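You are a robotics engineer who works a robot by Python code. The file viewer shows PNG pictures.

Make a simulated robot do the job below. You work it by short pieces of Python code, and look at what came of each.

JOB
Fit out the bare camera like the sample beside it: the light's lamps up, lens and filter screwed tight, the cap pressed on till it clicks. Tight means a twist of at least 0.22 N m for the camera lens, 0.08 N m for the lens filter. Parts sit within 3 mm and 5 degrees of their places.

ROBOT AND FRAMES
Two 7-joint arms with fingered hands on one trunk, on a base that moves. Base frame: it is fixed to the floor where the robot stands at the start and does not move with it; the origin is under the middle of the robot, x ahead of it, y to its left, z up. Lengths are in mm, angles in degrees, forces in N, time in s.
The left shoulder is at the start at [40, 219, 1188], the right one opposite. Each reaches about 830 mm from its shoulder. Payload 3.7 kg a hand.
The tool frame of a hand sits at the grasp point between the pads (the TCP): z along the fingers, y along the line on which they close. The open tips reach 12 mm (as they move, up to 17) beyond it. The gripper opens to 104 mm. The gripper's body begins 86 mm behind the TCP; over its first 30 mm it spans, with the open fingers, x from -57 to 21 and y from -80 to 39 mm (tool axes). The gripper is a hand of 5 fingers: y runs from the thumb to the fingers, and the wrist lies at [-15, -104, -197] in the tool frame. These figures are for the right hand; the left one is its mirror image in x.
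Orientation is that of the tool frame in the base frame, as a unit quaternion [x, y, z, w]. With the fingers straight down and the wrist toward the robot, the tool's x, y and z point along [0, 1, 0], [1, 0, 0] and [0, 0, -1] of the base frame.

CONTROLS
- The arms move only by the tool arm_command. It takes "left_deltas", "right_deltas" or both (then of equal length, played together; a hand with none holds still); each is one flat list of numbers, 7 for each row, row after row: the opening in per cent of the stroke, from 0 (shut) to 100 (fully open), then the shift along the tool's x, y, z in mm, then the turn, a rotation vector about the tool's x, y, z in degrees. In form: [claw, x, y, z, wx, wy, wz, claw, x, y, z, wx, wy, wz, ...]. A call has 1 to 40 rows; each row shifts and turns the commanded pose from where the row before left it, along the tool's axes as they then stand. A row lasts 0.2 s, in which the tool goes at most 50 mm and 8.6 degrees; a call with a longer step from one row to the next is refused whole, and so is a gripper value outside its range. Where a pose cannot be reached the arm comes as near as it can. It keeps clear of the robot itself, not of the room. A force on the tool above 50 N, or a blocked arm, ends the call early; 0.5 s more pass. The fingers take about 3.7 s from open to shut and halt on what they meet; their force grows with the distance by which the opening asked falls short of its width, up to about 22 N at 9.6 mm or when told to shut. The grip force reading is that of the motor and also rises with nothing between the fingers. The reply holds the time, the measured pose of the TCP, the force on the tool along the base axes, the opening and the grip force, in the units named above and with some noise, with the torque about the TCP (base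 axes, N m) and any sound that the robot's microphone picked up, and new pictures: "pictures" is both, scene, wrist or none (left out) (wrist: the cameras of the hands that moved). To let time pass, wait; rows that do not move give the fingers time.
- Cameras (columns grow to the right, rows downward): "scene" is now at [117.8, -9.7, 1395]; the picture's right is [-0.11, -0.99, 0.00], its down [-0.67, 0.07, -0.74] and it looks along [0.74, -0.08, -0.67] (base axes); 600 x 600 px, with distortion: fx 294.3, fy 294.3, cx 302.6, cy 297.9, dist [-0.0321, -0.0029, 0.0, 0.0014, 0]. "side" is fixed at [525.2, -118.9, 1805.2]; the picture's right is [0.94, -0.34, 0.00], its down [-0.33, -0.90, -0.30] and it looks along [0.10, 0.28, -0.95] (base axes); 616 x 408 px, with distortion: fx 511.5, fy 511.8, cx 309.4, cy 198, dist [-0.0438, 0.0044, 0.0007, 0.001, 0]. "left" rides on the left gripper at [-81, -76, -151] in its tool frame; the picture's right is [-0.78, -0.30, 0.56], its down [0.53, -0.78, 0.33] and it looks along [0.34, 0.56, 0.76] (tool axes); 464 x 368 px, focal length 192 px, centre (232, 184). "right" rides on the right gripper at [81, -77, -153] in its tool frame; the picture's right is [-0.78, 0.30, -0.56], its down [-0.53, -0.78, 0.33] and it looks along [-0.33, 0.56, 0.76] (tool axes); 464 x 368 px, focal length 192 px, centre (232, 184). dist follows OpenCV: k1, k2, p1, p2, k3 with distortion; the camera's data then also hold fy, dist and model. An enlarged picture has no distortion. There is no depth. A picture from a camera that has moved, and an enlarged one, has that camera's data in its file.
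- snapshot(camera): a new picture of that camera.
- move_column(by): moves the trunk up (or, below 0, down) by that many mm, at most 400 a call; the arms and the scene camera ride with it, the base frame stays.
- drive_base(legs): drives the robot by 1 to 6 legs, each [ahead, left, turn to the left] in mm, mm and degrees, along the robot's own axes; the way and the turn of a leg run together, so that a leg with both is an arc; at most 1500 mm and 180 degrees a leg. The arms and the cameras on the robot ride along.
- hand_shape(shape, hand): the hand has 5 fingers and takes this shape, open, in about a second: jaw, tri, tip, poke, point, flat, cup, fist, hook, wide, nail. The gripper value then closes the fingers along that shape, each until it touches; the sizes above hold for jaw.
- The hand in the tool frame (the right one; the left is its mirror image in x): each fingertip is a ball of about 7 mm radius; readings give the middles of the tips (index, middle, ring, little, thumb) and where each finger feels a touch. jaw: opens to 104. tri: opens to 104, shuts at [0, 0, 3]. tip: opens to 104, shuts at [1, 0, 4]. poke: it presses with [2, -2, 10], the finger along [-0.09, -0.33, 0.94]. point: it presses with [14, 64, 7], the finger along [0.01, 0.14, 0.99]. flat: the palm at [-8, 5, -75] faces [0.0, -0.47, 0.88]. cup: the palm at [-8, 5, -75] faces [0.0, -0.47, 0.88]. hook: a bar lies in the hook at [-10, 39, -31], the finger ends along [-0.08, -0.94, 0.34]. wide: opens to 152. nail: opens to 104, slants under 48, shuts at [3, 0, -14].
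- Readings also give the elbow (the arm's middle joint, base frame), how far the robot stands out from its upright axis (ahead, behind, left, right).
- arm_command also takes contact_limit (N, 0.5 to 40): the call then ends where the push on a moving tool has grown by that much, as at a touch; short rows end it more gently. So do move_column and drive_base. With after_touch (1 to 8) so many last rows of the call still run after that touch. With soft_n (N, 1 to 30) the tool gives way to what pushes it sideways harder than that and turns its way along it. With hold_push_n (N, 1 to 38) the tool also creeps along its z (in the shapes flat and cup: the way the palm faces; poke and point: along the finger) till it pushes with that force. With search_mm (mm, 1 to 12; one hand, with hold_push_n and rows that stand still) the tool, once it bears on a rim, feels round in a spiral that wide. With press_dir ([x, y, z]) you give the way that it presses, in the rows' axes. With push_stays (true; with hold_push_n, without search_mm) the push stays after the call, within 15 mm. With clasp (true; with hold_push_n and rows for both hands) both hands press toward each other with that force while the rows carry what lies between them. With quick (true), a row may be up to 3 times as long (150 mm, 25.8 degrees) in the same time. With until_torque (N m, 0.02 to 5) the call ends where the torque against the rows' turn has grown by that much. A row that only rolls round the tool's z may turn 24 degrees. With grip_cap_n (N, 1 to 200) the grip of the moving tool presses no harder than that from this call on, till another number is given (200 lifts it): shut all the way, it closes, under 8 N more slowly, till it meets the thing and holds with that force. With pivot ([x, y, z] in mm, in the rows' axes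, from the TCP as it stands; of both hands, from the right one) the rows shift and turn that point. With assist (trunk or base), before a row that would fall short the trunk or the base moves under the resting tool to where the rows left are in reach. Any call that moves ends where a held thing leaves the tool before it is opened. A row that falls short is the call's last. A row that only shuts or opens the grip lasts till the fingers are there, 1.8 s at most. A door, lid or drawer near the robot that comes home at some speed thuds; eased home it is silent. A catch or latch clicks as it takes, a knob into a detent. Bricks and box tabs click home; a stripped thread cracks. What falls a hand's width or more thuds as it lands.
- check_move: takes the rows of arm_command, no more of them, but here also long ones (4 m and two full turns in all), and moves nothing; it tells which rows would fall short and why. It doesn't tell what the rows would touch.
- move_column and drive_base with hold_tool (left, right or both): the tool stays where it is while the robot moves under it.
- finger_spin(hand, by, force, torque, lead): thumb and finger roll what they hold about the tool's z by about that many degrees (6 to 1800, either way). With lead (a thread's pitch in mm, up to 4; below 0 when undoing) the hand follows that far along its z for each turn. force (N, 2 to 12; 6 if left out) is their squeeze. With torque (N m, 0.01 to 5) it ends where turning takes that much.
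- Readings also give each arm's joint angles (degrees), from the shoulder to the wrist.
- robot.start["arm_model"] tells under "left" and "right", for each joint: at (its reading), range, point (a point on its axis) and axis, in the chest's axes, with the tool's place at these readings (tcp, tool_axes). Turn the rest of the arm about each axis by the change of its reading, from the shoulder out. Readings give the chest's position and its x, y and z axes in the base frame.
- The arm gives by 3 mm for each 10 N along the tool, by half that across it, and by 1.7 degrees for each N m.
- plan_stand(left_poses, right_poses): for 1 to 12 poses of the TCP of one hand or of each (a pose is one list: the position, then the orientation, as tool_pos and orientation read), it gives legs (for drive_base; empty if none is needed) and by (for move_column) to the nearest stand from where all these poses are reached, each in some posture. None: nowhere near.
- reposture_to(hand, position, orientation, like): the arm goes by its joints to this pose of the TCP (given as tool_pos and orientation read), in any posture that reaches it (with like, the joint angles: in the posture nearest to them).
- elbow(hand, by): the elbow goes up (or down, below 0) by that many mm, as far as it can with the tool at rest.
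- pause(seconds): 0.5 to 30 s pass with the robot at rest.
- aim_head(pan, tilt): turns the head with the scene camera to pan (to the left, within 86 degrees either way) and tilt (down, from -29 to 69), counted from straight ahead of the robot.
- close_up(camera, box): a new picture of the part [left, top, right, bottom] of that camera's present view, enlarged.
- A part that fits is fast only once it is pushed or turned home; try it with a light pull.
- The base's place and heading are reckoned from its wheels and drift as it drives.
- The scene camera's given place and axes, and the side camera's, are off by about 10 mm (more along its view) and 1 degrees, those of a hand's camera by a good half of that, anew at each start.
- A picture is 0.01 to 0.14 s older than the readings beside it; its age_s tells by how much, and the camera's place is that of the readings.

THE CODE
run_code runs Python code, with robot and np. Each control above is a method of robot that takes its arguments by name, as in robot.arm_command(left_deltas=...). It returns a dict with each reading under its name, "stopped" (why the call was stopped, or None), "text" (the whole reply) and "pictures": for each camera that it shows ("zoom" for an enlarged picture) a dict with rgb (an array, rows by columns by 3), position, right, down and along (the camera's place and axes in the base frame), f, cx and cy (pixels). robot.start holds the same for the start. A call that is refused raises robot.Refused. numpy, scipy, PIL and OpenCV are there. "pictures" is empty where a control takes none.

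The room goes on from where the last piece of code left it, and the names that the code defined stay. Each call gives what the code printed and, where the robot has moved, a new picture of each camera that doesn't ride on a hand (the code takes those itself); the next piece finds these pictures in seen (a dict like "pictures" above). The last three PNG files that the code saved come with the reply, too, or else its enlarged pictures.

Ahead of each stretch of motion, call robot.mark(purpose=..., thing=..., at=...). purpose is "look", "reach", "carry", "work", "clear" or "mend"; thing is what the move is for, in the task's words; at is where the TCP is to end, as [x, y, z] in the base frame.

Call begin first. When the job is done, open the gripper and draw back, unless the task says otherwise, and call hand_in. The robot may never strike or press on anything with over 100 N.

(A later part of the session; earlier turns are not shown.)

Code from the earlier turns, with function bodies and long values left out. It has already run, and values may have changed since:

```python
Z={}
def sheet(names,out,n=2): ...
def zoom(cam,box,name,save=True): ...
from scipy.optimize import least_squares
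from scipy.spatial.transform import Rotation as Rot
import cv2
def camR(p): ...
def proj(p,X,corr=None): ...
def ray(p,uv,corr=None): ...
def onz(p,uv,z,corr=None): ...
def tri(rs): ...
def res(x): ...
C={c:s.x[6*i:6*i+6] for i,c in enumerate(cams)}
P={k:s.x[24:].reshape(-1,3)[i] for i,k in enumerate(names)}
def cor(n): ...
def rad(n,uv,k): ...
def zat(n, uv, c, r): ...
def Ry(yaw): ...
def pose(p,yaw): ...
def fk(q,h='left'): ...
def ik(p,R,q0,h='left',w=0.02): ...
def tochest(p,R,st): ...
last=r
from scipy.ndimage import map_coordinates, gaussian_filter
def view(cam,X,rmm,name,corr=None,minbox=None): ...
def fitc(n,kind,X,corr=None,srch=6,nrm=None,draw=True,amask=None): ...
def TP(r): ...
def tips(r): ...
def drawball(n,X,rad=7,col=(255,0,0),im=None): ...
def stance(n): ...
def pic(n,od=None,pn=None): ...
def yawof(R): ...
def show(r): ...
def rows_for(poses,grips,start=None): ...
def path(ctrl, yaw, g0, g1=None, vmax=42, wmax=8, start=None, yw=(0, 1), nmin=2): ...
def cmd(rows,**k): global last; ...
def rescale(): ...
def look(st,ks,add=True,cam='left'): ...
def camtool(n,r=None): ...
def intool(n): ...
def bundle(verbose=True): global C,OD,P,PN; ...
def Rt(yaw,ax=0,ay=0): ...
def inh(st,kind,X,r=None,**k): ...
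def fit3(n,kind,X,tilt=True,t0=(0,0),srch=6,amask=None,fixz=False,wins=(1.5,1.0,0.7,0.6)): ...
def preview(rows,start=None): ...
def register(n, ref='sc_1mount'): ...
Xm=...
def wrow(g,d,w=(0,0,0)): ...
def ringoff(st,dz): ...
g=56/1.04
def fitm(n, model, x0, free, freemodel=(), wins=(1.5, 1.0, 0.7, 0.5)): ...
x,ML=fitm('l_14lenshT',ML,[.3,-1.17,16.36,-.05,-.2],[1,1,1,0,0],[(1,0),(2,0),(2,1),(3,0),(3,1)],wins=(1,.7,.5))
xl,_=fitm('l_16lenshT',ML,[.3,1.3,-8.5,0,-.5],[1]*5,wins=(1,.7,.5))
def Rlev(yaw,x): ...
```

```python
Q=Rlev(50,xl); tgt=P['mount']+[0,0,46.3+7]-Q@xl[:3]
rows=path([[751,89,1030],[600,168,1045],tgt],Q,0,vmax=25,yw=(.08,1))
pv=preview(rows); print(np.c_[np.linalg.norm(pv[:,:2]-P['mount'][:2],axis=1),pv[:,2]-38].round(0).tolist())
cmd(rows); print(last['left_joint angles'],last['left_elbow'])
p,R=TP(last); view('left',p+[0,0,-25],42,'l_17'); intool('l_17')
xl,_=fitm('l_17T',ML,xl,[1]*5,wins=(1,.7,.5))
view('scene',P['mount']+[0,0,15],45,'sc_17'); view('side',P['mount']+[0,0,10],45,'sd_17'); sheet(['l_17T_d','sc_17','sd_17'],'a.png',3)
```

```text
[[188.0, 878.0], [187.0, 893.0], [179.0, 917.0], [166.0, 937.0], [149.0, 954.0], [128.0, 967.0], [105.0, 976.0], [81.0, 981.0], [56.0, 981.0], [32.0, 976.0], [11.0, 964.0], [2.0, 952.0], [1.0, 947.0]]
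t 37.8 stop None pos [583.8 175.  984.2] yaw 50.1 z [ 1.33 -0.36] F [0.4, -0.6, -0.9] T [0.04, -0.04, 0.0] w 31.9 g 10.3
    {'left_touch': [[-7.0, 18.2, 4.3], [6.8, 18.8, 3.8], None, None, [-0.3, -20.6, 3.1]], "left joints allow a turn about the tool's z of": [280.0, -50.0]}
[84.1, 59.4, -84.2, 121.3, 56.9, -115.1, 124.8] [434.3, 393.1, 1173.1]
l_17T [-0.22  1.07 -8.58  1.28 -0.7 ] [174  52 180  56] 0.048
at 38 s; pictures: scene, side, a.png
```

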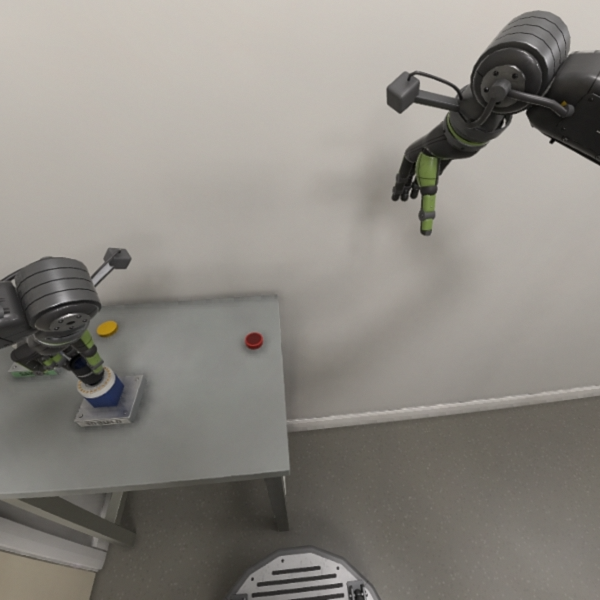

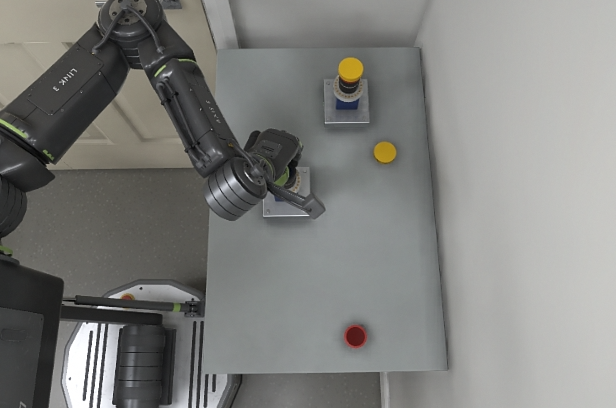

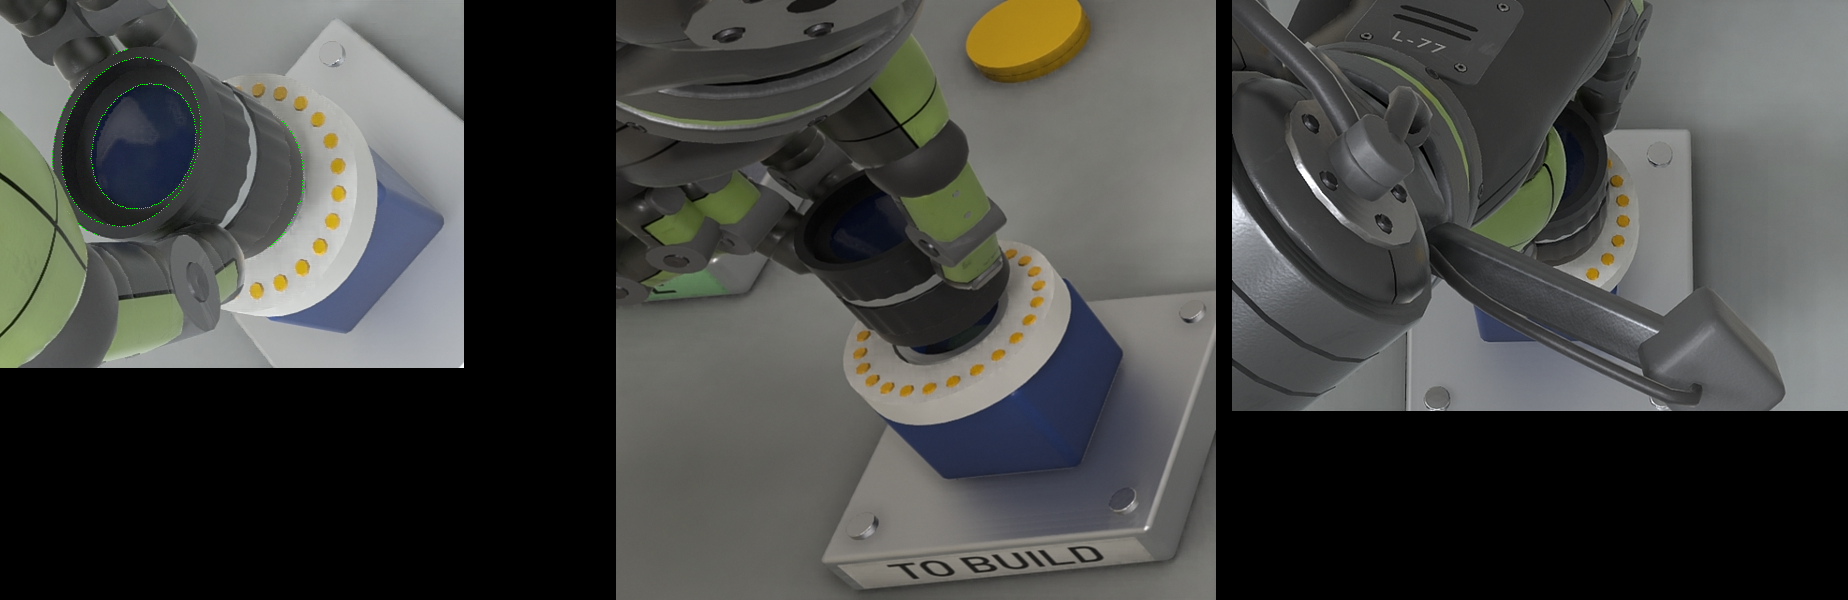

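```python
from scipy import ndimage as ndi
def lamps(n):
    im=Z[n]['rgb'].astype(float); m=(im[...,0]-im[...,2]>55)&(im[...,1]-im[...,2]>35)
    L,k=ndi.label(m); out=[]
    for i in range(1,k+1):
        ys,xs=np.nonzero(L==i)
        if 30<len(xs)<600: out.append([xs.mean(),ys.mean(),len(xs)])
    return np.array(out)
def fitlamps(n,X,tilt=(0,0),RL=None,fixz=False):
    L=lamps(n); X=np.array(X,float); nv=np.r_[np.radians(tilt),1]; nv/=np.linalg.norm(nv); e1=np.cross([0,1.,0],nv); e1/=np.linalg.norm(e1); e2=np.cross(nv,e1)
    rs=[ray(Z[n],l[:2],cor(n)) for l in L]; o=rs[0][0]; D=np.array([d for _,d in rs])
    def pl(c): 
        q=o+D*(((c-o)@nv)/(D@nv))[:,None]-c; return q@e1+1j*(q@e2)
    q=pl(X); ok=abs(abs(q)-24.4)<3.5; L=L[ok]; D=D[ok]; ok=L[:,2]>.75*np.median(L[:,2]); D=D[ok]
    def un(u): return np.r_[u[:2],X[2] if fixz else u[2]],(RL or u[3])
    u=least_squares(lambda u:abs(pl(np.r_[u,X[2]]))-(RL or 24.4),X[:2]).x
    q=pl(np.r_[u,X[2]]); ph=np.angle(np.mean((q/abs(q))**24))/24; k=np.round((np.angle(q)-ph)/np.radians(15))
    def res(u):
        c,R_=un(u); d=pl(c)-R_*np.exp(1j*(u[4]+k*np.radians(15))); return np.r_[d.real,d.imag]
    s=least_squares(res,np.r_[u,X[2],24.4,ph],loss='cauchy',f_scale=.08); c,R_=un(s.x)
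    print('lamps',n,c.round(2),round(R_,2),len(D),round(float(np.median(abs(s.fun))),3),'phase',round(np.degrees(s.x[4]),1)); return c,R_
cl,RL=fitlamps('sd_14',Xm+[0,0,.3],fixz=True)
n=register('sc_14'); c2,_=fitlamps(n,Xm+[0,0,.3],fixz=True)
XL,e=tri([ray(Z[n],proj(Z[n],c2,C['sc'])[0],C['sc']),ray(Z['sd_14'],proj(Z['sd_14'],cl,C['sd'])[0],C['sd'])]); print('lamp centre - mount',(XL-Xm).round(2),e)
def axis(x): 
    v=np.r_[np.radians(x[3:]),1]; return v/np.linalg.norm(v)
def lensoff(st,xl):
    p,R=TP(last); dn=R.T@[0,0,-1]
    c,_=fitlamps(f'l_{st}T',R.T@(XL-p),np.degrees(dn[:2])+[.15,0],RL)
    tip=xl[:3]+46.3*axis(xl); d=R@(tip-c)+XL-Xm; print('hand cam: stub - mount',d.round(2),'tilt',np.degrees((R@axis(xl))[:2]).round(2))
    n=register(f'sc_{st}')
    y,_=fitm(n,[[18.46,0,1,135,250,0]],np.r_[Xm+d+[0,0,4.6],0,0],[1,1,0,0,0]); print('scene: stub - mount',(y[:2]-Xm[:2]).round(2))
    return d
d=lensoff(17,xl); sheet(['sc_17R_d'],'a.png',1)
```

```text
lamps sd_14 [584.48 176.61 940.9 ] 24.5 24 0.018 phase 4.1
reg [[-0.9, -0.2], [-0.6, 0.0], [-0.4, -0.3], [-0.6, -0.2]]
lamps sc_14R [584.27 176.77 940.9 ] 24.56 24 0.028 phase 4.1
lamp centre - mount [-0.18  0.39  0.04] [0.1, 0.1]
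lamps l_17T [ 2.62  1.73 43.56] 24.5 10 0.014 phase 1.1
hand cam: stub - mount [ 0.28 -1.67  5.92] tilt [-0.1  -0.08]
reg [[1.0, 0.8], [1.3, 0.4], [1.4, 0.5]]
sc_17R [586.01 174.73 951.11   0.     0.  ] [15] 0.073 
scene: stub - mount [ 1.34 -1.67]
at 38 s; pictures: a.png
```

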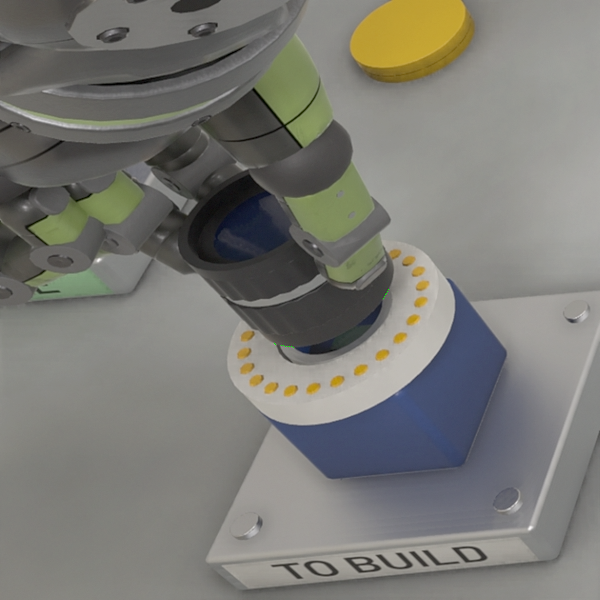

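```python
top=Xm+d+[0,0,46.3]
y,_=fitm('sc_17R',[[17.11,0,1,60,230,0],[13,-4.92,-1,20,110,1],[18.46,-41.72,1,135,165,0],[18.46,-41.72,1,235,270,0]],np.r_[top,0,0],[1,1,0,0,0]); print((y[:2]-Xm[:2]).round(2))
y2,_=fitm('sd_17',[[17.11,0,1,-80,30,0],[19.5,0,1,-30,30,0],[13,-4.92,-1,-60,20,1]],np.r_[top,0,0],[1,1,0,0,0]); print((y2[:2]-Xm[:2]).round(2))
def overlay(n,circ,up=2):
    im=cv2.resize((255*(Z[n]['rgb']/255.)**.6).astype(np.uint8),None,fx=up,fy=up,interpolation=cv2.INTER_CUBIC)
    for c,R_ in circ:
        for uv in proj(Z[n],c+R_*np.array([[np.cos(a),np.sin(a),0] for a in np.linspace(0,6.28,72)]),cor(n)):
            cv2.circle(im,tuple(int(round((a+.5)*up-.5)) for a in uv),1,(255,0,0),-1)
    return im
cs=[(top,19.5),(top,17.11),(top-[0,0,41.72],18.46)]
Z['o1']={'rgb':overlay('sc_17R',cs)[300:850,320:950]};Z['o2']={'rgb':overlay('sd_17',cs)[150:700,400:950]}; sheet(['o1','o2'],'a.png')
```

```text
sc_17R [585.99 174.8  992.81   0.     0.  ] [69 45  9 16] 0.071 
[ 1.32 -1.61]
sd_17 [584.97 174.51 992.81   0.     0.  ] [49 20 40] 0.046 
[ 0.3  -1.89]
at 38 s; pictures: a.png
```

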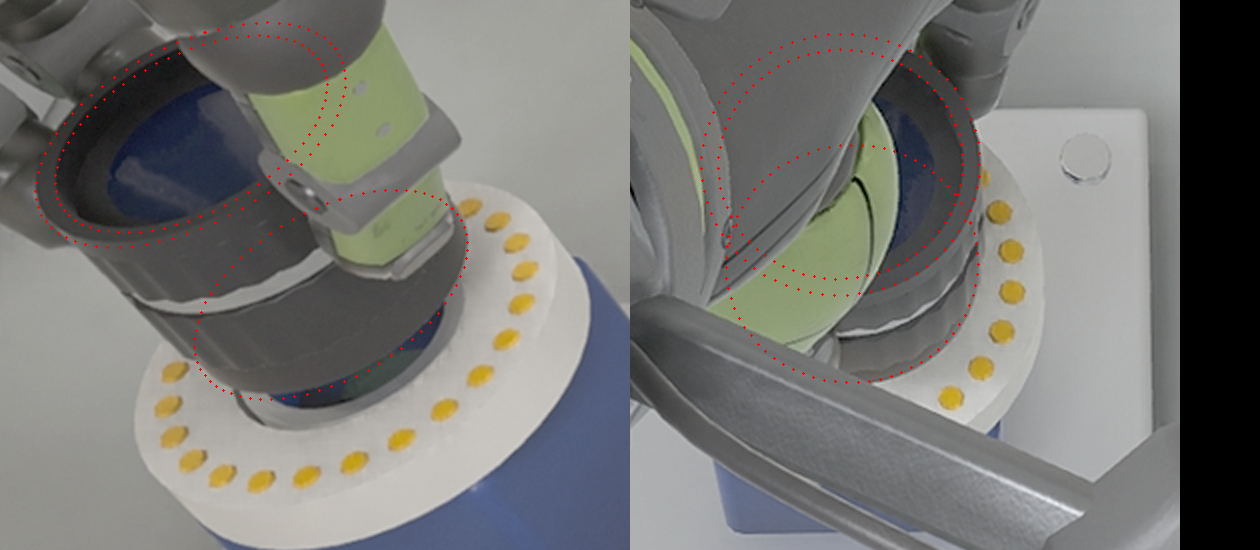

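```python
def lenspos(st,d0):
    global xl
    p,R=TP(last); view('left',p+[0,0,-25],42,f'l_{st}'); intool(f'l_{st}')
    xl,_=fitm(f'l_{st}T',ML,xl,[1]*5,wins=(1,.7,.5))
    view('scene',P['mount']+[0,0,15],45,f'sc_{st}'); view('side',P['mount']+[0,0,10],45,f'sd_{st}')
    dn=R.T@[0,0,-1]; c,_=fitlamps(f'l_{st}T',R.T@(XL-p),np.degrees(dn[:2])+[.15,0],RL)
    d=R@(xl[:3]+46.3*axis(xl)-c)+XL-Xm; n=register(f'sc_{st}'); top=Xm+d0+[0,0,46.3]
    y,_=fitm(n,[[17.11,0,1,60,230,0],[13,-4.92,-1,20,110,1],[18.46,-41.72,1,135,165,0],[18.46,-41.72,1,235,270,0]],np.r_[top,0,0],[1,1,0,0,0],wins=(1,.7,.5))
    y2,_=fitm(f'sd_{st}',[[17.11,0,1,-80,30,0],[19.5,0,1,-30,30,0],[13,-4.92,-1,-60,20,1]],np.r_[top,0,0],[1,1,0,0,0],wins=(1,.7,.5))
    X,e=tri([ray(Z[n],proj(Z[n],y[:3],C['sc'])[0],C['sc']),ray(Z[f'sd_{st}'],proj(Z[f'sd_{st}'],y2[:3],C['sd'])[0],C['sd'])])
    print('hand cam',d.round(2),'tilt',np.degrees((R@axis(xl))[:2]).round(2),'scene+side',(X-Xm-[0,0,46.3]).round(2),e)
    sheet([f'l_{st}T_d',n+'_d',f'sd_{st}_d'],'a.png',3); return X-Xm-[0,0,46.3]
cmd(wrow(0,[-.35,2.15,-2.8])+wrow(0,[0,0,-2.5]))
d=lenspos(18,np.array([0,0,1.5]))
```

```text
t 38.6 stop None pos [583.5 176.9 979.2] yaw 50.1 z [ 1.26 -0.21] F [-0.2, -0.2, -0.8] T [0.01, -0.01, 0.03] w 31.9 g 9.9
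    {'left_touch': [[-7.4, 18.3, 4.4], [7.5, 18.1, 3.5], None, None, [-0.2, -19.5, 2.5]], "left joints allow a turn about the tool's z of": [280.0, -50.0]}
l_18T [-0.19  1.09 -8.53  1.28 -0.67] [176  52 180  46] 0.052 
lamps l_18T [ 0.41  0.16 37.97] 24.5 10 0.014 phase 1.0
reg [[4.8, 3.8], [4.0, 3.8], [4.8, 3.7]]
sc_18R [583.78 176.22 988.4    0.     0.  ] [75 43 11  1] 0.079 
sd_18 [584.38 176.43 988.4    0.     0.  ] [52 20 40] 0.053 
hand cam [-0.26  0.97  0.25] tilt [-0.15  0.09] scene+side [-0.23  0.22  0.85] [0.0, 0.0]
at 39 s; pictures: scene, side, a.png
```

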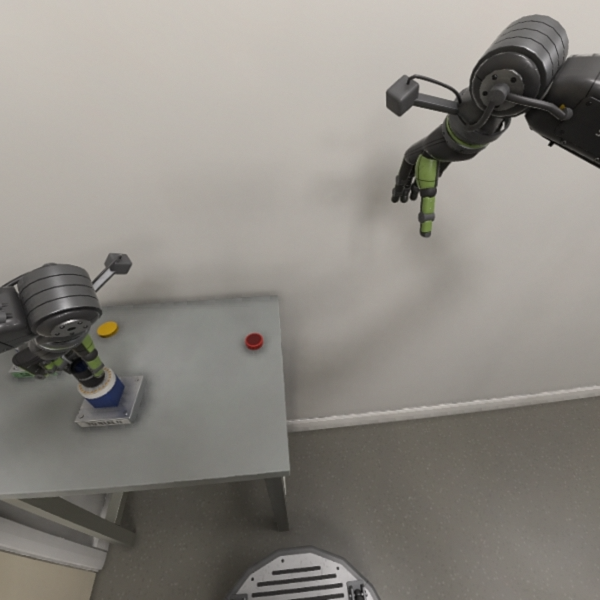

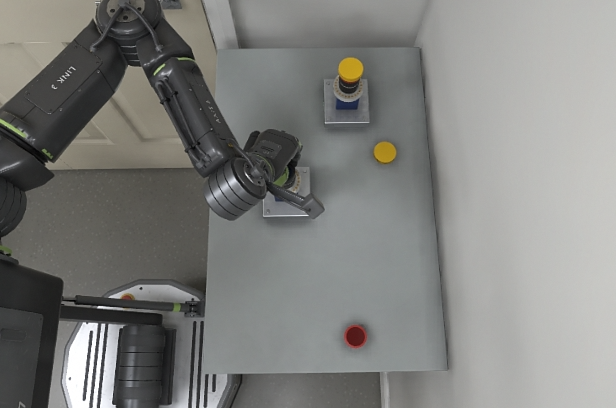

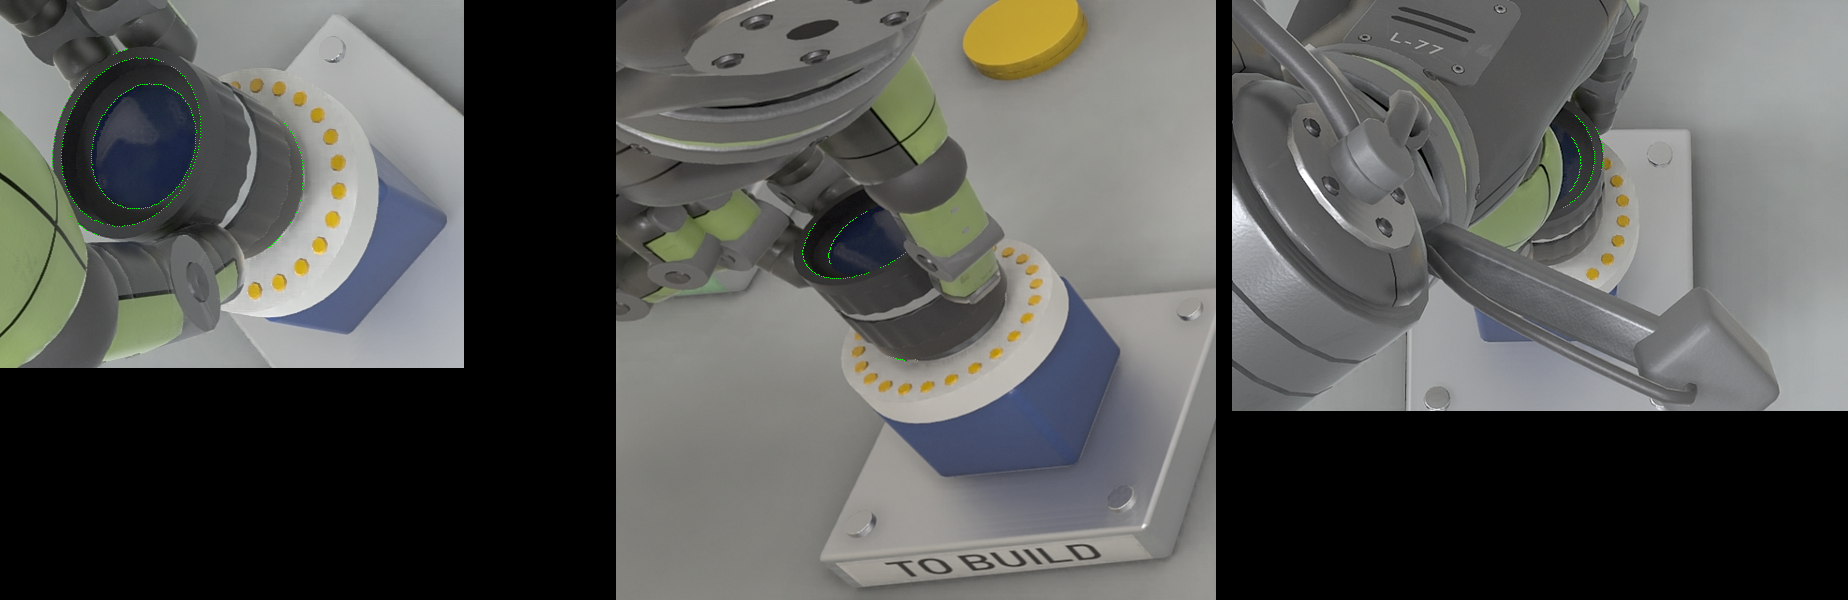

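```python
cmd(wrow(0,[.2,-.35,-.7])+wrow(0,[0,0,-1])*6,contact_limit=4)
d=lenspos(19,np.array([0,0,last['left_tool_pos'][2]-978.0]))
```

```text
t 40.5 stop stopped in row 7 (left hand): the force on the tool changed by as much as was asked; the commanded pose now lies on the row's line, as far along as the tool got pos [583.7 176.9 977.5] yaw 50.1 z [ 1.26 -0.21] F [-0.1, 0.2, 0.0] T [0.01, 0.02, 0.0] w 31.6 g 9.8
    {'left_touch': [[-7.0, 17.2, 3.3], [6.8, 17.1, 4.3], None, None, [-0.5, -19.9, 2.4]], "left joints allow a turn about the tool's z of": [280.0, -50.0], 'stopped in row 7 (left hand)': "the force on the tool changed by as much as was asked; the commanded pose now lies on the row's line, as far along as the tool got"}
l_19T [-0.13  0.72 -8.76  1.23 -0.56] [174  49 180  53] 0.05 
lamps l_19T [ 0.59 -0.12 34.9 ] 24.5 11 0.016 phase 0.9
reg [[-0.5, -1.7], [-0.6, -1.8], [-0.8, -1.8]]
sc_19R [583.86 176.03 986.4    0.     0.  ] [72 36 15 17] 0.078 
sd_19 [584.37 176.05 986.4    0.     0.  ] [51 19 40] 0.048 
hand cam [-0.09  0.86 -2.59] tilt [-0.04  0.14] scene+side [-0.26 -0.12 -1.04] [0.0, 0.0]
at 40 s; pictures: scene, side, a.png
```

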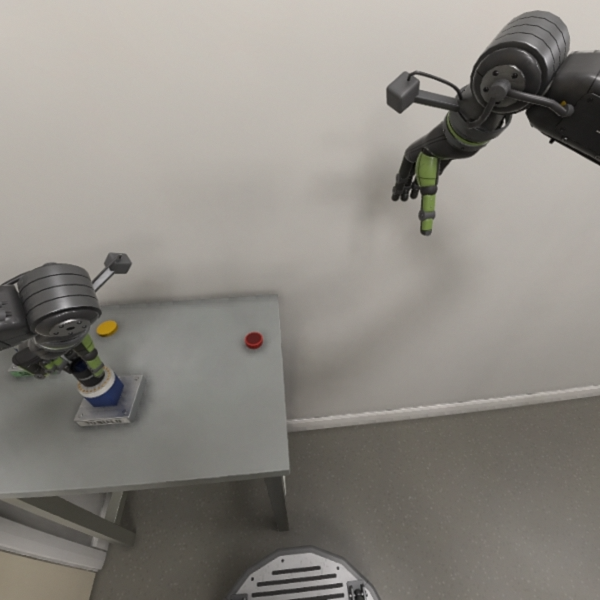

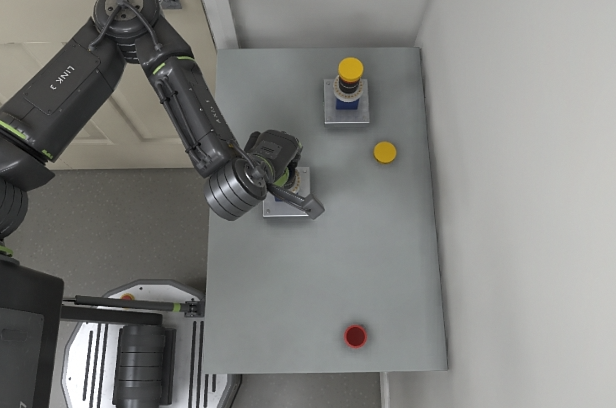

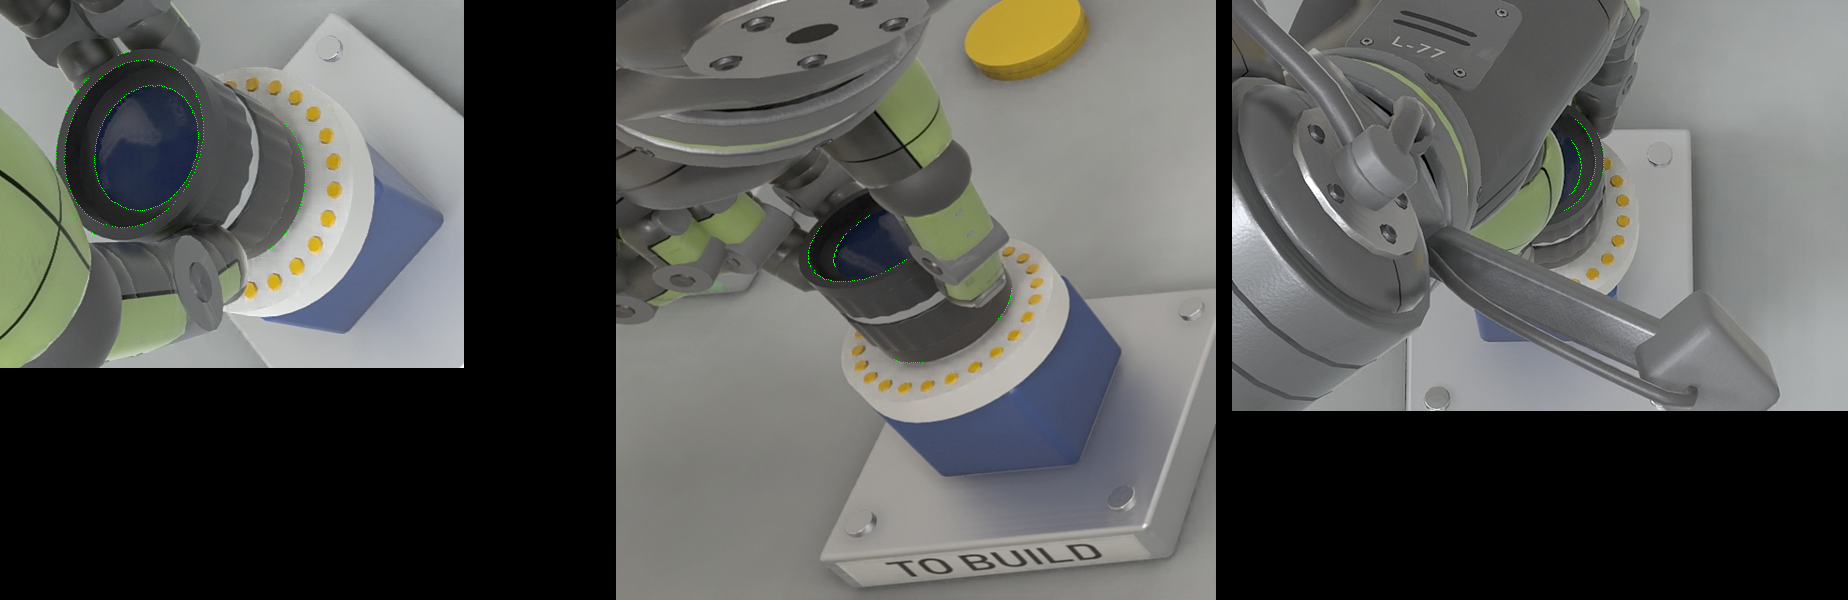

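```python
def turnrows(deg,g=0,step=8.4):
    p,R=TP(last); dn=R.T@[0,0,-1.]; n=int(np.ceil(abs(deg)/step))
    return ([g/1.04,0,0,0]+list(dn*deg/n))*n
robot.mark(purpose='work',thing='camera lens',at=[583.5,176.5,975])
cmd(turnrows(100),hold_push_n=4,until_torque=0.15,pivot=[0,-0.6,0])
print(last['left_fingertips'])
def lenstop(st,z0):
    global xl
    p,R=TP(last); view('left',p+[0,0,-25],42,f'l_{st}'); intool(f'l_{st}')
    xl,_=fitm(f'l_{st}T',ML,xl,[1]*5,wins=(1.2,1,.7,.5))
    view('scene',P['mount']+[0,0,15],45,f'sc_{st}'); view('side',P['mount']+[0,0,10],45,f'sd_{st}')
    n=register(f'sc_{st}'); top=np.r_[Xm[:2],z0]
    y,_=fitm(n,[[17.11,0,1,0,360,0],[13,-4.92,-1,-40,100,1]],np.r_[top,0,0],[1,1,0,0,0],wins=(1.2,1,.7,.5))
    y2,_=fitm(f'sd_{st}',[[17.11,0,1,0,360,0],[13,-4.92,-1,0,360,1]],np.r_[top,0,0],[1,1,0,0,0],wins=(1,.7,.5))
    X,e=tri([ray(Z[n],proj(Z[n],y[:3],C['sc'])[0],C['sc']),ray(Z[f'sd_{st}'],proj(Z[f'sd_{st}'],y2[:3],C['sd'])[0],C['sd'])])
    print('tilt',np.degrees((R@axis(xl))[:2]).round(2),'lens top - mount',(X-Xm).round(2),e)
    sheet([f'l_{st}T_d',n+'_d',f'sd_{st}_d'],'a.png',3); return X
X=lenstop(20,985.5)
```

```text
t 43.3 stop None pos [583.6 175.4 977.6] yaw -50.0 z [-0.44 -1.14] F [-1.5, -1.1, 2.5] T [0.01, 0.02, 0.03] w 31.4 g 10.3
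    {'left_touch': [[-7.1, 17.8, 4.1], [7.3, 16.3, 4.1], None, None, [0.6, -20.1, 3.4]], "left joints allow a turn about the tool's z of": [180.0, -150.0]}
[[-8.7, 21.8, 3.6], [9.2, 22.4, 4.1], [24.4, -4.6, -65.5], [37.3, -5.9, -70.0], [0.0, -25.8, 3.3]]
l_20T [-0.2   0.73 -9.02  1.18 -0.53] [173  52 180  58] 0.039 
reg [[1.3, -3.2], [1.0, -3.2], [1.1, -3.1]]
sc_20R [584.31 176.28 985.5    0.     0.  ] [173  69] 0.063 
sd_20 [584.49 176.26 985.5    0.     0.  ] [ 89 102] 0.046 
tilt [0.12 0.03] lens top - mount [-1.60e-01 -4.00e-02  4.47e+01] [0.0, 0.0]
at 43 s; pictures: scene, side, a.png
```

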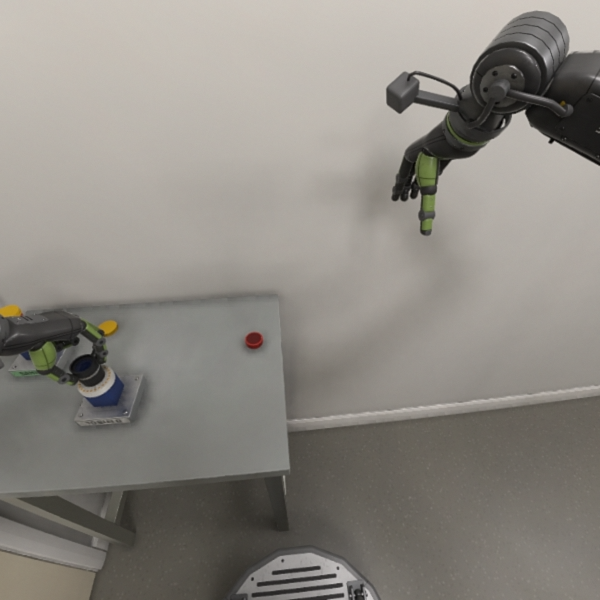

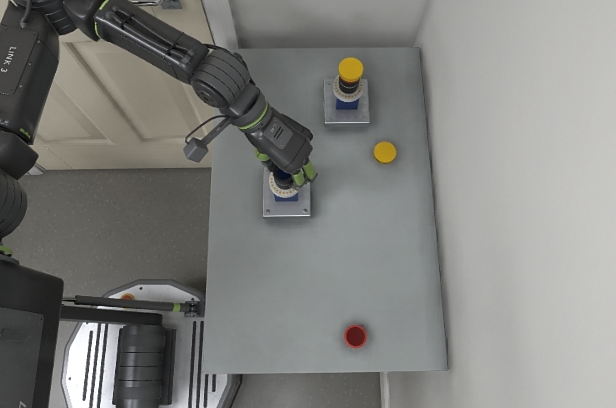

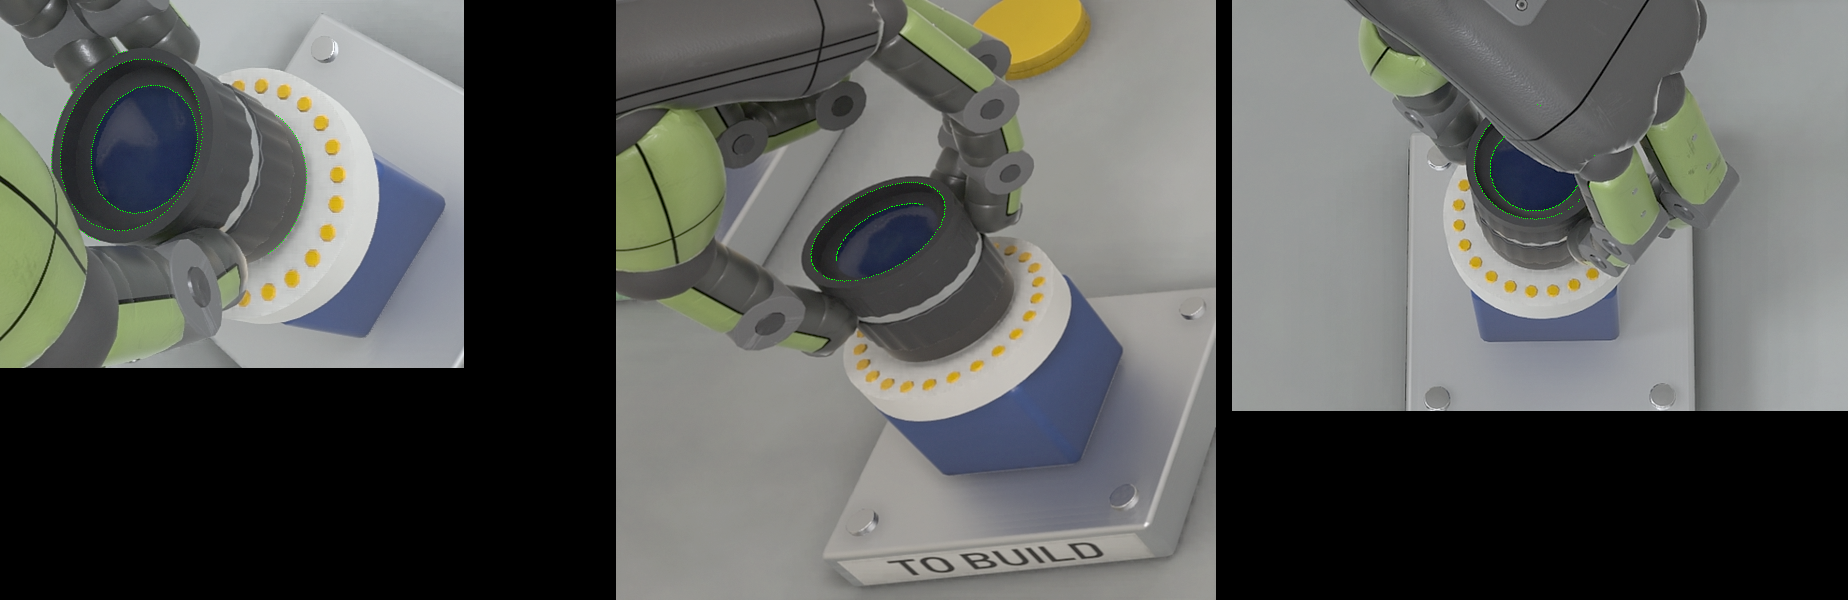

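```python
rows=turnrows(140); print(robot.check_move(left_deltas=rows)['text'][:60])
cmd(rows,hold_push_n=4,until_torque=0.15,pivot=[0,-0.6,0])
print(last['left_joint angles'],last['left_elbow'])
X=lenstop(21,984.6)
```

```text
every row is in reach
left fingertips at the last pose, as n
t 47.1 stop None pos [582.3 176.8 975. ] yaw 170.1 z [-0.43  0.69] F [0.9, -0.3, 3.2] T [0.02, -0.04, 0.0] w 30.9 g 10.2
    {'left_touch': [[-6.9, 18.2, 3.8], [7.9, 16.7, 3.9], None, None, [-0.8, -20.4, 3.2]], "left joints allow a turn about the tool's z of": [40.0, -290.0]}
[91.3, 48.8, -94.8, 75.4, 115.4, -116.3, -138.2] [467.0, 342.2, 1191.7]
l_21T [ 0.02  0.92 -9.13  0.64 -0.58] [164  47 146  58] 0.06 
reg [[-2.1, -0.6], [-1.8, -0.7], [-2.0, -0.3]]
sc_21R [585.01 176.98 984.6    0.     0.  ] [44 25] 0.079 
sd_21 [584.7  174.76 984.6    0.     0.  ] [6] 0.065 
tilt [ 0.03 -0.04] lens top - mount [-0.13 -0.69 44.3 ] [1.0, 1.0]
at 47 s; pictures: scene, side, a.png
```

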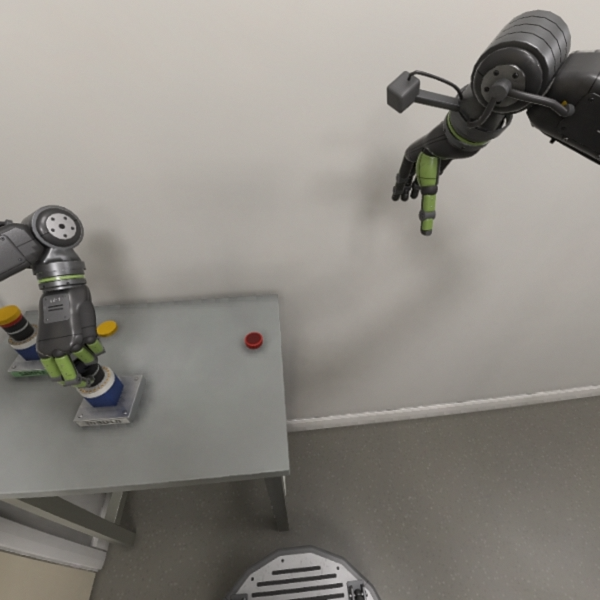

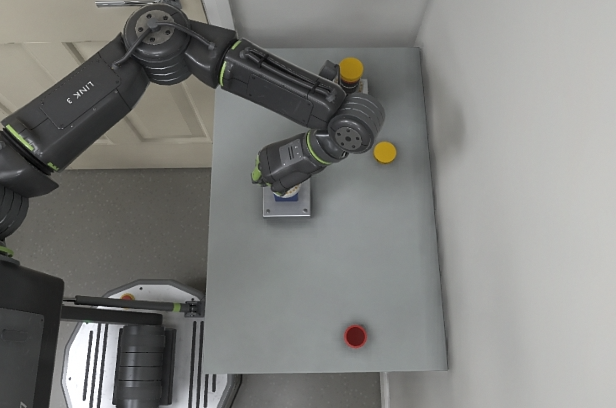

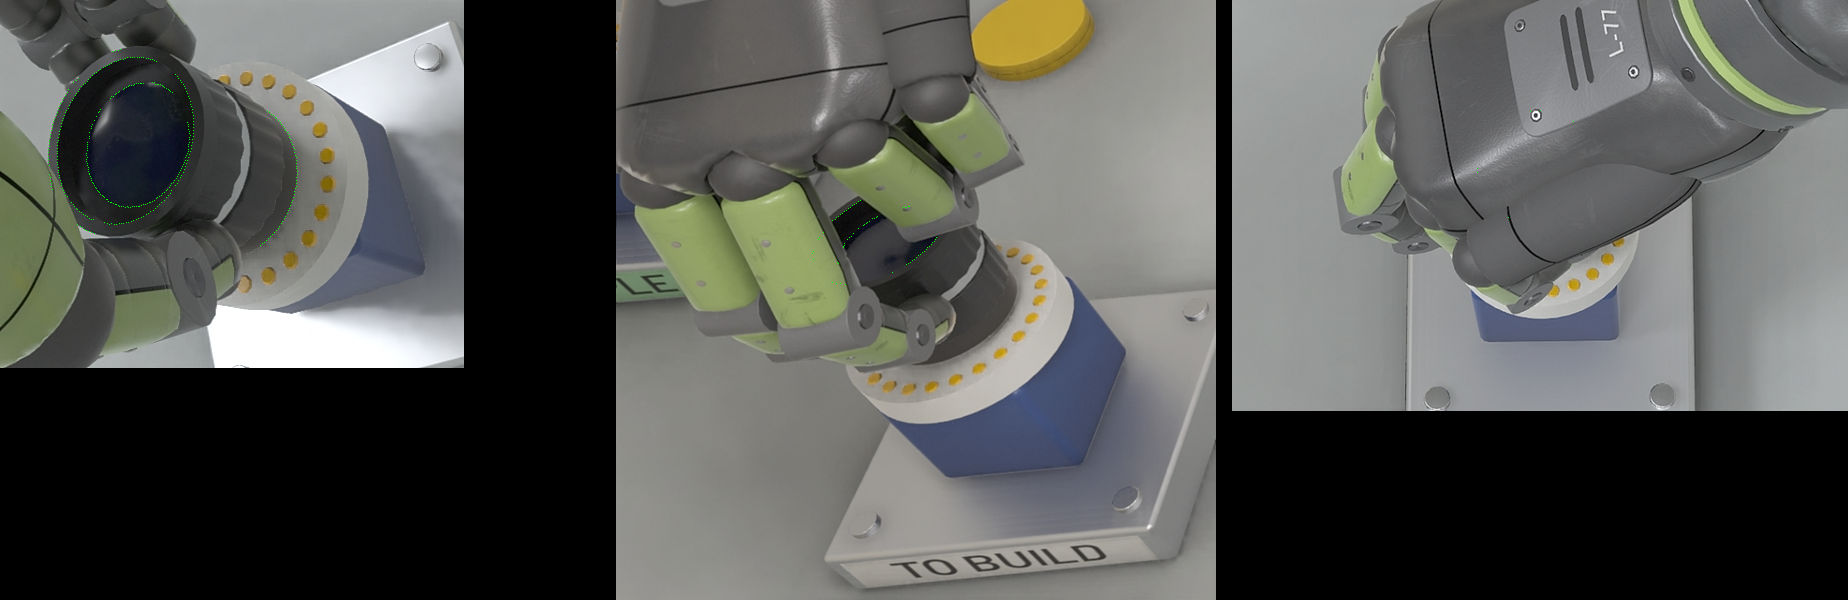

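```python
def fixed(n):
    z=pic(n,OD); pn=PN.get((n.split('_')[0],stance(n)),np.zeros(6)); R=camR(z); R2=R@Rot.from_rotvec(np.radians(pn[3:])).as_matrix()
    z.update(position=z['position']+R@pn[:3],right=R2[:,0],down=R2[:,1],along=R2[:,2]); Z[n+'F']=z; return n+'F'
n=fixed('sc_sample'); S0=np.r_[P['scap'][:2],940.6]
a,_=fitlamps(n,S0,fixz=True); b,_=fitlamps('sd_sample',S0,fixz=True)
SL,e=tri([ray(Z[n],proj(Z[n],a,C['sc'])[0],C['sc']),ray(Z['sd_sample'],proj(Z['sd_sample'],b,C['sd'])[0],C['sd'])]); print('sample lamps',SL.round(2),e)
def zon(n,c,xy):
    o,d=ray(Z[n],proj(Z[n],c,cor(n))[0],cor(n)); t=((np.array(xy[:2])-o[:2])@d[:2])/(d[:2]@d[:2]); return o+t*d
y,_=fitm(n,[[18.46,0,1,130,290,0]],np.r_[SL+[0,0,1],0,0],[1,1,0,0,0],wins=(2,1,.7)); print('sample lens bottom',(zon(n,y[:3],SL)-SL).round(2))
print('sample cap top',(zon(n,fitc(n,'cap',P['scap'])['c'],SL)-SL).round(2))
for st,z in [(19,3.5),(20,3),(21,2)]:
    y,_=fitm(f'sc_{st}R',[[18.46,0,1,150,280,0]],np.r_[Xm+[0,0,z],0,0],[1,1,0,0,0],wins=(1.5,1,.7)); print('lens bottom',(zon(f'sc_{st}R',y[:3],Xm-[.16,.05,0])-Xm).round(2))
```

```text
lamps sc_sampleF [761.74 316.89 940.6 ] 24.68 14 0.026 phase -4.2
lamps sd_sample [760.97 316.4  940.6 ] 24.61 15 0.02 phase -4.2
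sample lamps [760.79 316.26 941.22] [0.2, 0.2]
sc_sampleF [759.69 315.88 942.22   0.     0.  ] [80] 0.087 
sample lens bottom [-0.07  0.15  0.28]
sample cap top [-0.07  0.13 60.95]
sc_19R [584.45 176.41 944.1    0.     0.  ] [64] 0.07 
lens bottom [-0.2   0.02  3.47]
sc_20R [584.65 176.49 943.6    0.     0.  ] [65] 0.045 
lens bottom [-0.19 -0.    3.18]
sc_21R [585.3  176.96 942.6    0.     0.  ] [64] 0.053 
lens bottom [-0.24  0.11  2.95]
at 47 s; pictures: none, as the robot has not moved
```

```python
def rolls(deg,g,vmax):
    for n in range(1,41):
        v=np.minimum(np.minimum(np.arange(n)+.8,np.arange(n)[::-1]+.8)/2.4,1); v=v/v.sum()*deg
        if abs(v).max()<=vmax: break
    return [x for a in v for x in (g/1.04,0,0,0,0,0,a)]
g=52/1.04
rows=[g,0,0,0,0,0,0, g,0,0,0,.65,1.1,0]+rolls(-240,52,21)
print(robot.check_move(left_deltas=rows)['text'][:60])
cmd(rows); print(last['left_joint angles'],last['left_elbow'])
def lensh(st,z):
    view('scene',P['mount']+[0,0,15],45,f'sc_{st}'); n=register(f'sc_{st}')
    y,_=fitm(n,[[17.11,0,1,60,230,0],[13,-4.92,-1,20,110,1]],np.r_[Xm+[0,0,z+41.7],0,0],[1,1,0,0,0],wins=(1.2,1,.7)); t=zon(n,y[:3],Xm-[.16,.05,0])-Xm
    y,_=fitm(n,[[18.46,0,1,150,280,0]],np.r_[Xm+[0,0,z],0,0],[1,1,0,0,0],wins=(1.5,1,.7)); b=zon(n,y[:3],Xm-[.16,.05,0])-Xm
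    print('lens top',t.round(2),'bottom',b.round(2))
    p,R=TP(last); view('left',p+[0,0,-25],42,f'l_{st}'); intool(f'l_{st}')
    c=fitc(f'l_{st}T','lens',[0,.7,-9],srch=4)['c']
    x,_=fitm(f'l_{st}T',ML,np.r_[c,0,0],[1]*5,wins=(1.2,1,.7,.5)); sheet([f'l_{st}T_d',n+'_d'],'a.png',2); return x
xl=lensh(22,2.9)
```

```text
every row is in reach
left fingertips at the last pose, as n
t 52.5 stop None pos [582.4 176.  974. ] yaw 50.4 z [ 0.1 -0.4] F [-0.7, 0.0, -0.3] T [0.02, 0.02, -0.01] w 51.6 g 0.1
    {"left joints allow a turn about the tool's z of": [280.0, -50.0]}
[94.3, 59.5, -98.5, 120.7, 60.9, -108.5, 128.3] [436.8, 391.1, 1201.5]
reg [[5.4, 4.3], [4.8, 4.0], [4.7, 4.1]]
sc_22R [583.62 175.96 985.2    0.     0.  ] [63 44] 0.072 
sc_22R [584.05 176.3  943.5    0.     0.  ] [48] 0.046 
lens top [-0.19  0.   43.74] bottom [-0.24  0.1   2.47]
l_22T [-0.79  1.44 -9.78  0.48  0.29] [178  60 180  51] 0.046
at 52 s; pictures: scene, side, a.png
```

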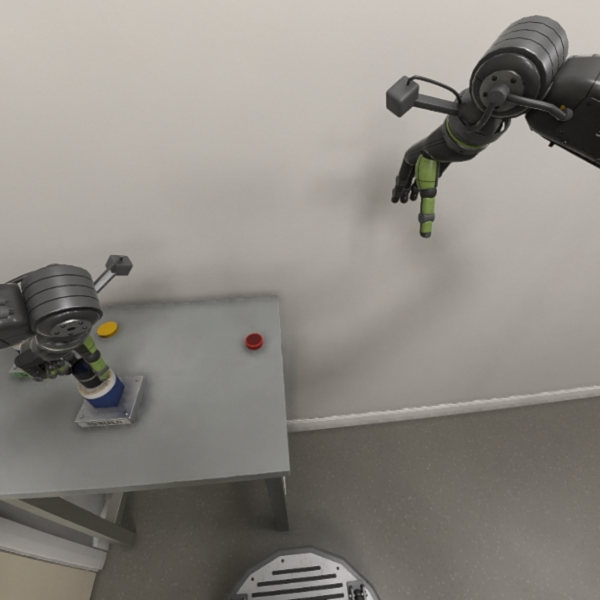

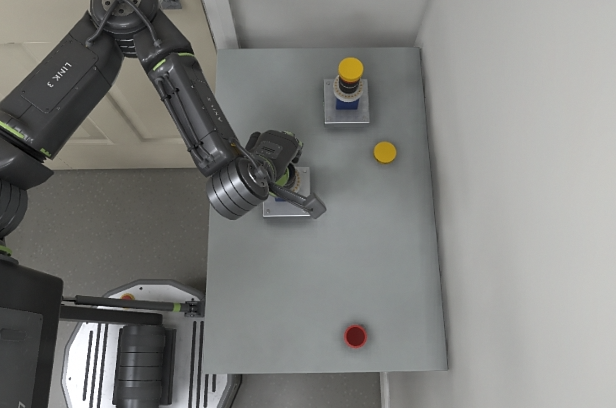

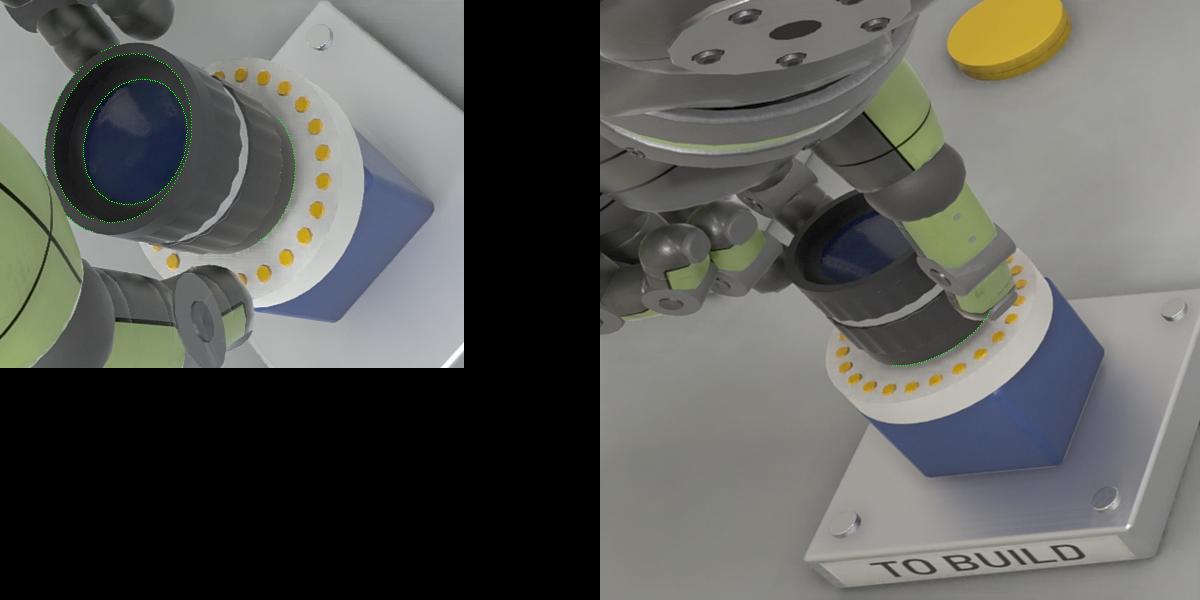

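```python
cmd([44/1.04,-.8,.4,0,-.15,.2,0, 0,0,0,0,0,0,0],grip_cap_n=8)
cmd(rolls(240,0,12),hold_push_n=3,until_torque=0.12)
print(last['left_fingertips'])
xl=lensh(23,1.6)
```

```text
t 54.2 stop None pos [584.2 176.1 974.9] yaw 50.4 z [0.29 0.14] F [-0.1, 0.0, 0.2] T [0.0, -0.02, -0.01] w 31.6 g 8.4
    {'left_touch': [[-6.0, 18.1, 3.6], [7.2, 18.0, 4.2], None, None, [-0.1, -20.0, 2.5]], "left joints allow a turn about the tool's z of": [280.0, -50.0]}
t 59.3 stop None pos [582.5 177.1 973.3] yaw 170.2 z [ 0.06 -0.25] F [-0.7, 1.2, 2.8] T [-0.01, 0.01, 0.02] w 32.9 g 7.6
    {'left_touch': [[-6.2, 17.9, 3.9], [7.0, 17.6, 3.7], None, None, [0.5, -19.0, 3.2]], "left joints allow a turn about the tool's z of": [40.0, -290.0]}
[[-9.2, 21.2, 3.6], [8.1, 23.0, 3.6], [24.9, -4.0, -65.8], [37.2, -6.7, -70.5], [0.5, -25.0, 2.7]]
reg [[6.2, 3.3], [5.3, 3.3], [5.4, 3.1]]
sc_23R [585.09 175.46 983.9    0.     0.  ] [18  9] 0.1 
sc_23R [584.65 176.63 942.2    0.     0.  ] [59] 0.051 
lens top [ 0.33 -1.   43.4 ] bottom [-0.24  0.11  1.84]
l_23T [  0.97   1.27 -11.01  -0.08   0.1 ] [146  35 160  58] 0.052
at 59 s; pictures: scene, side, a.png
```

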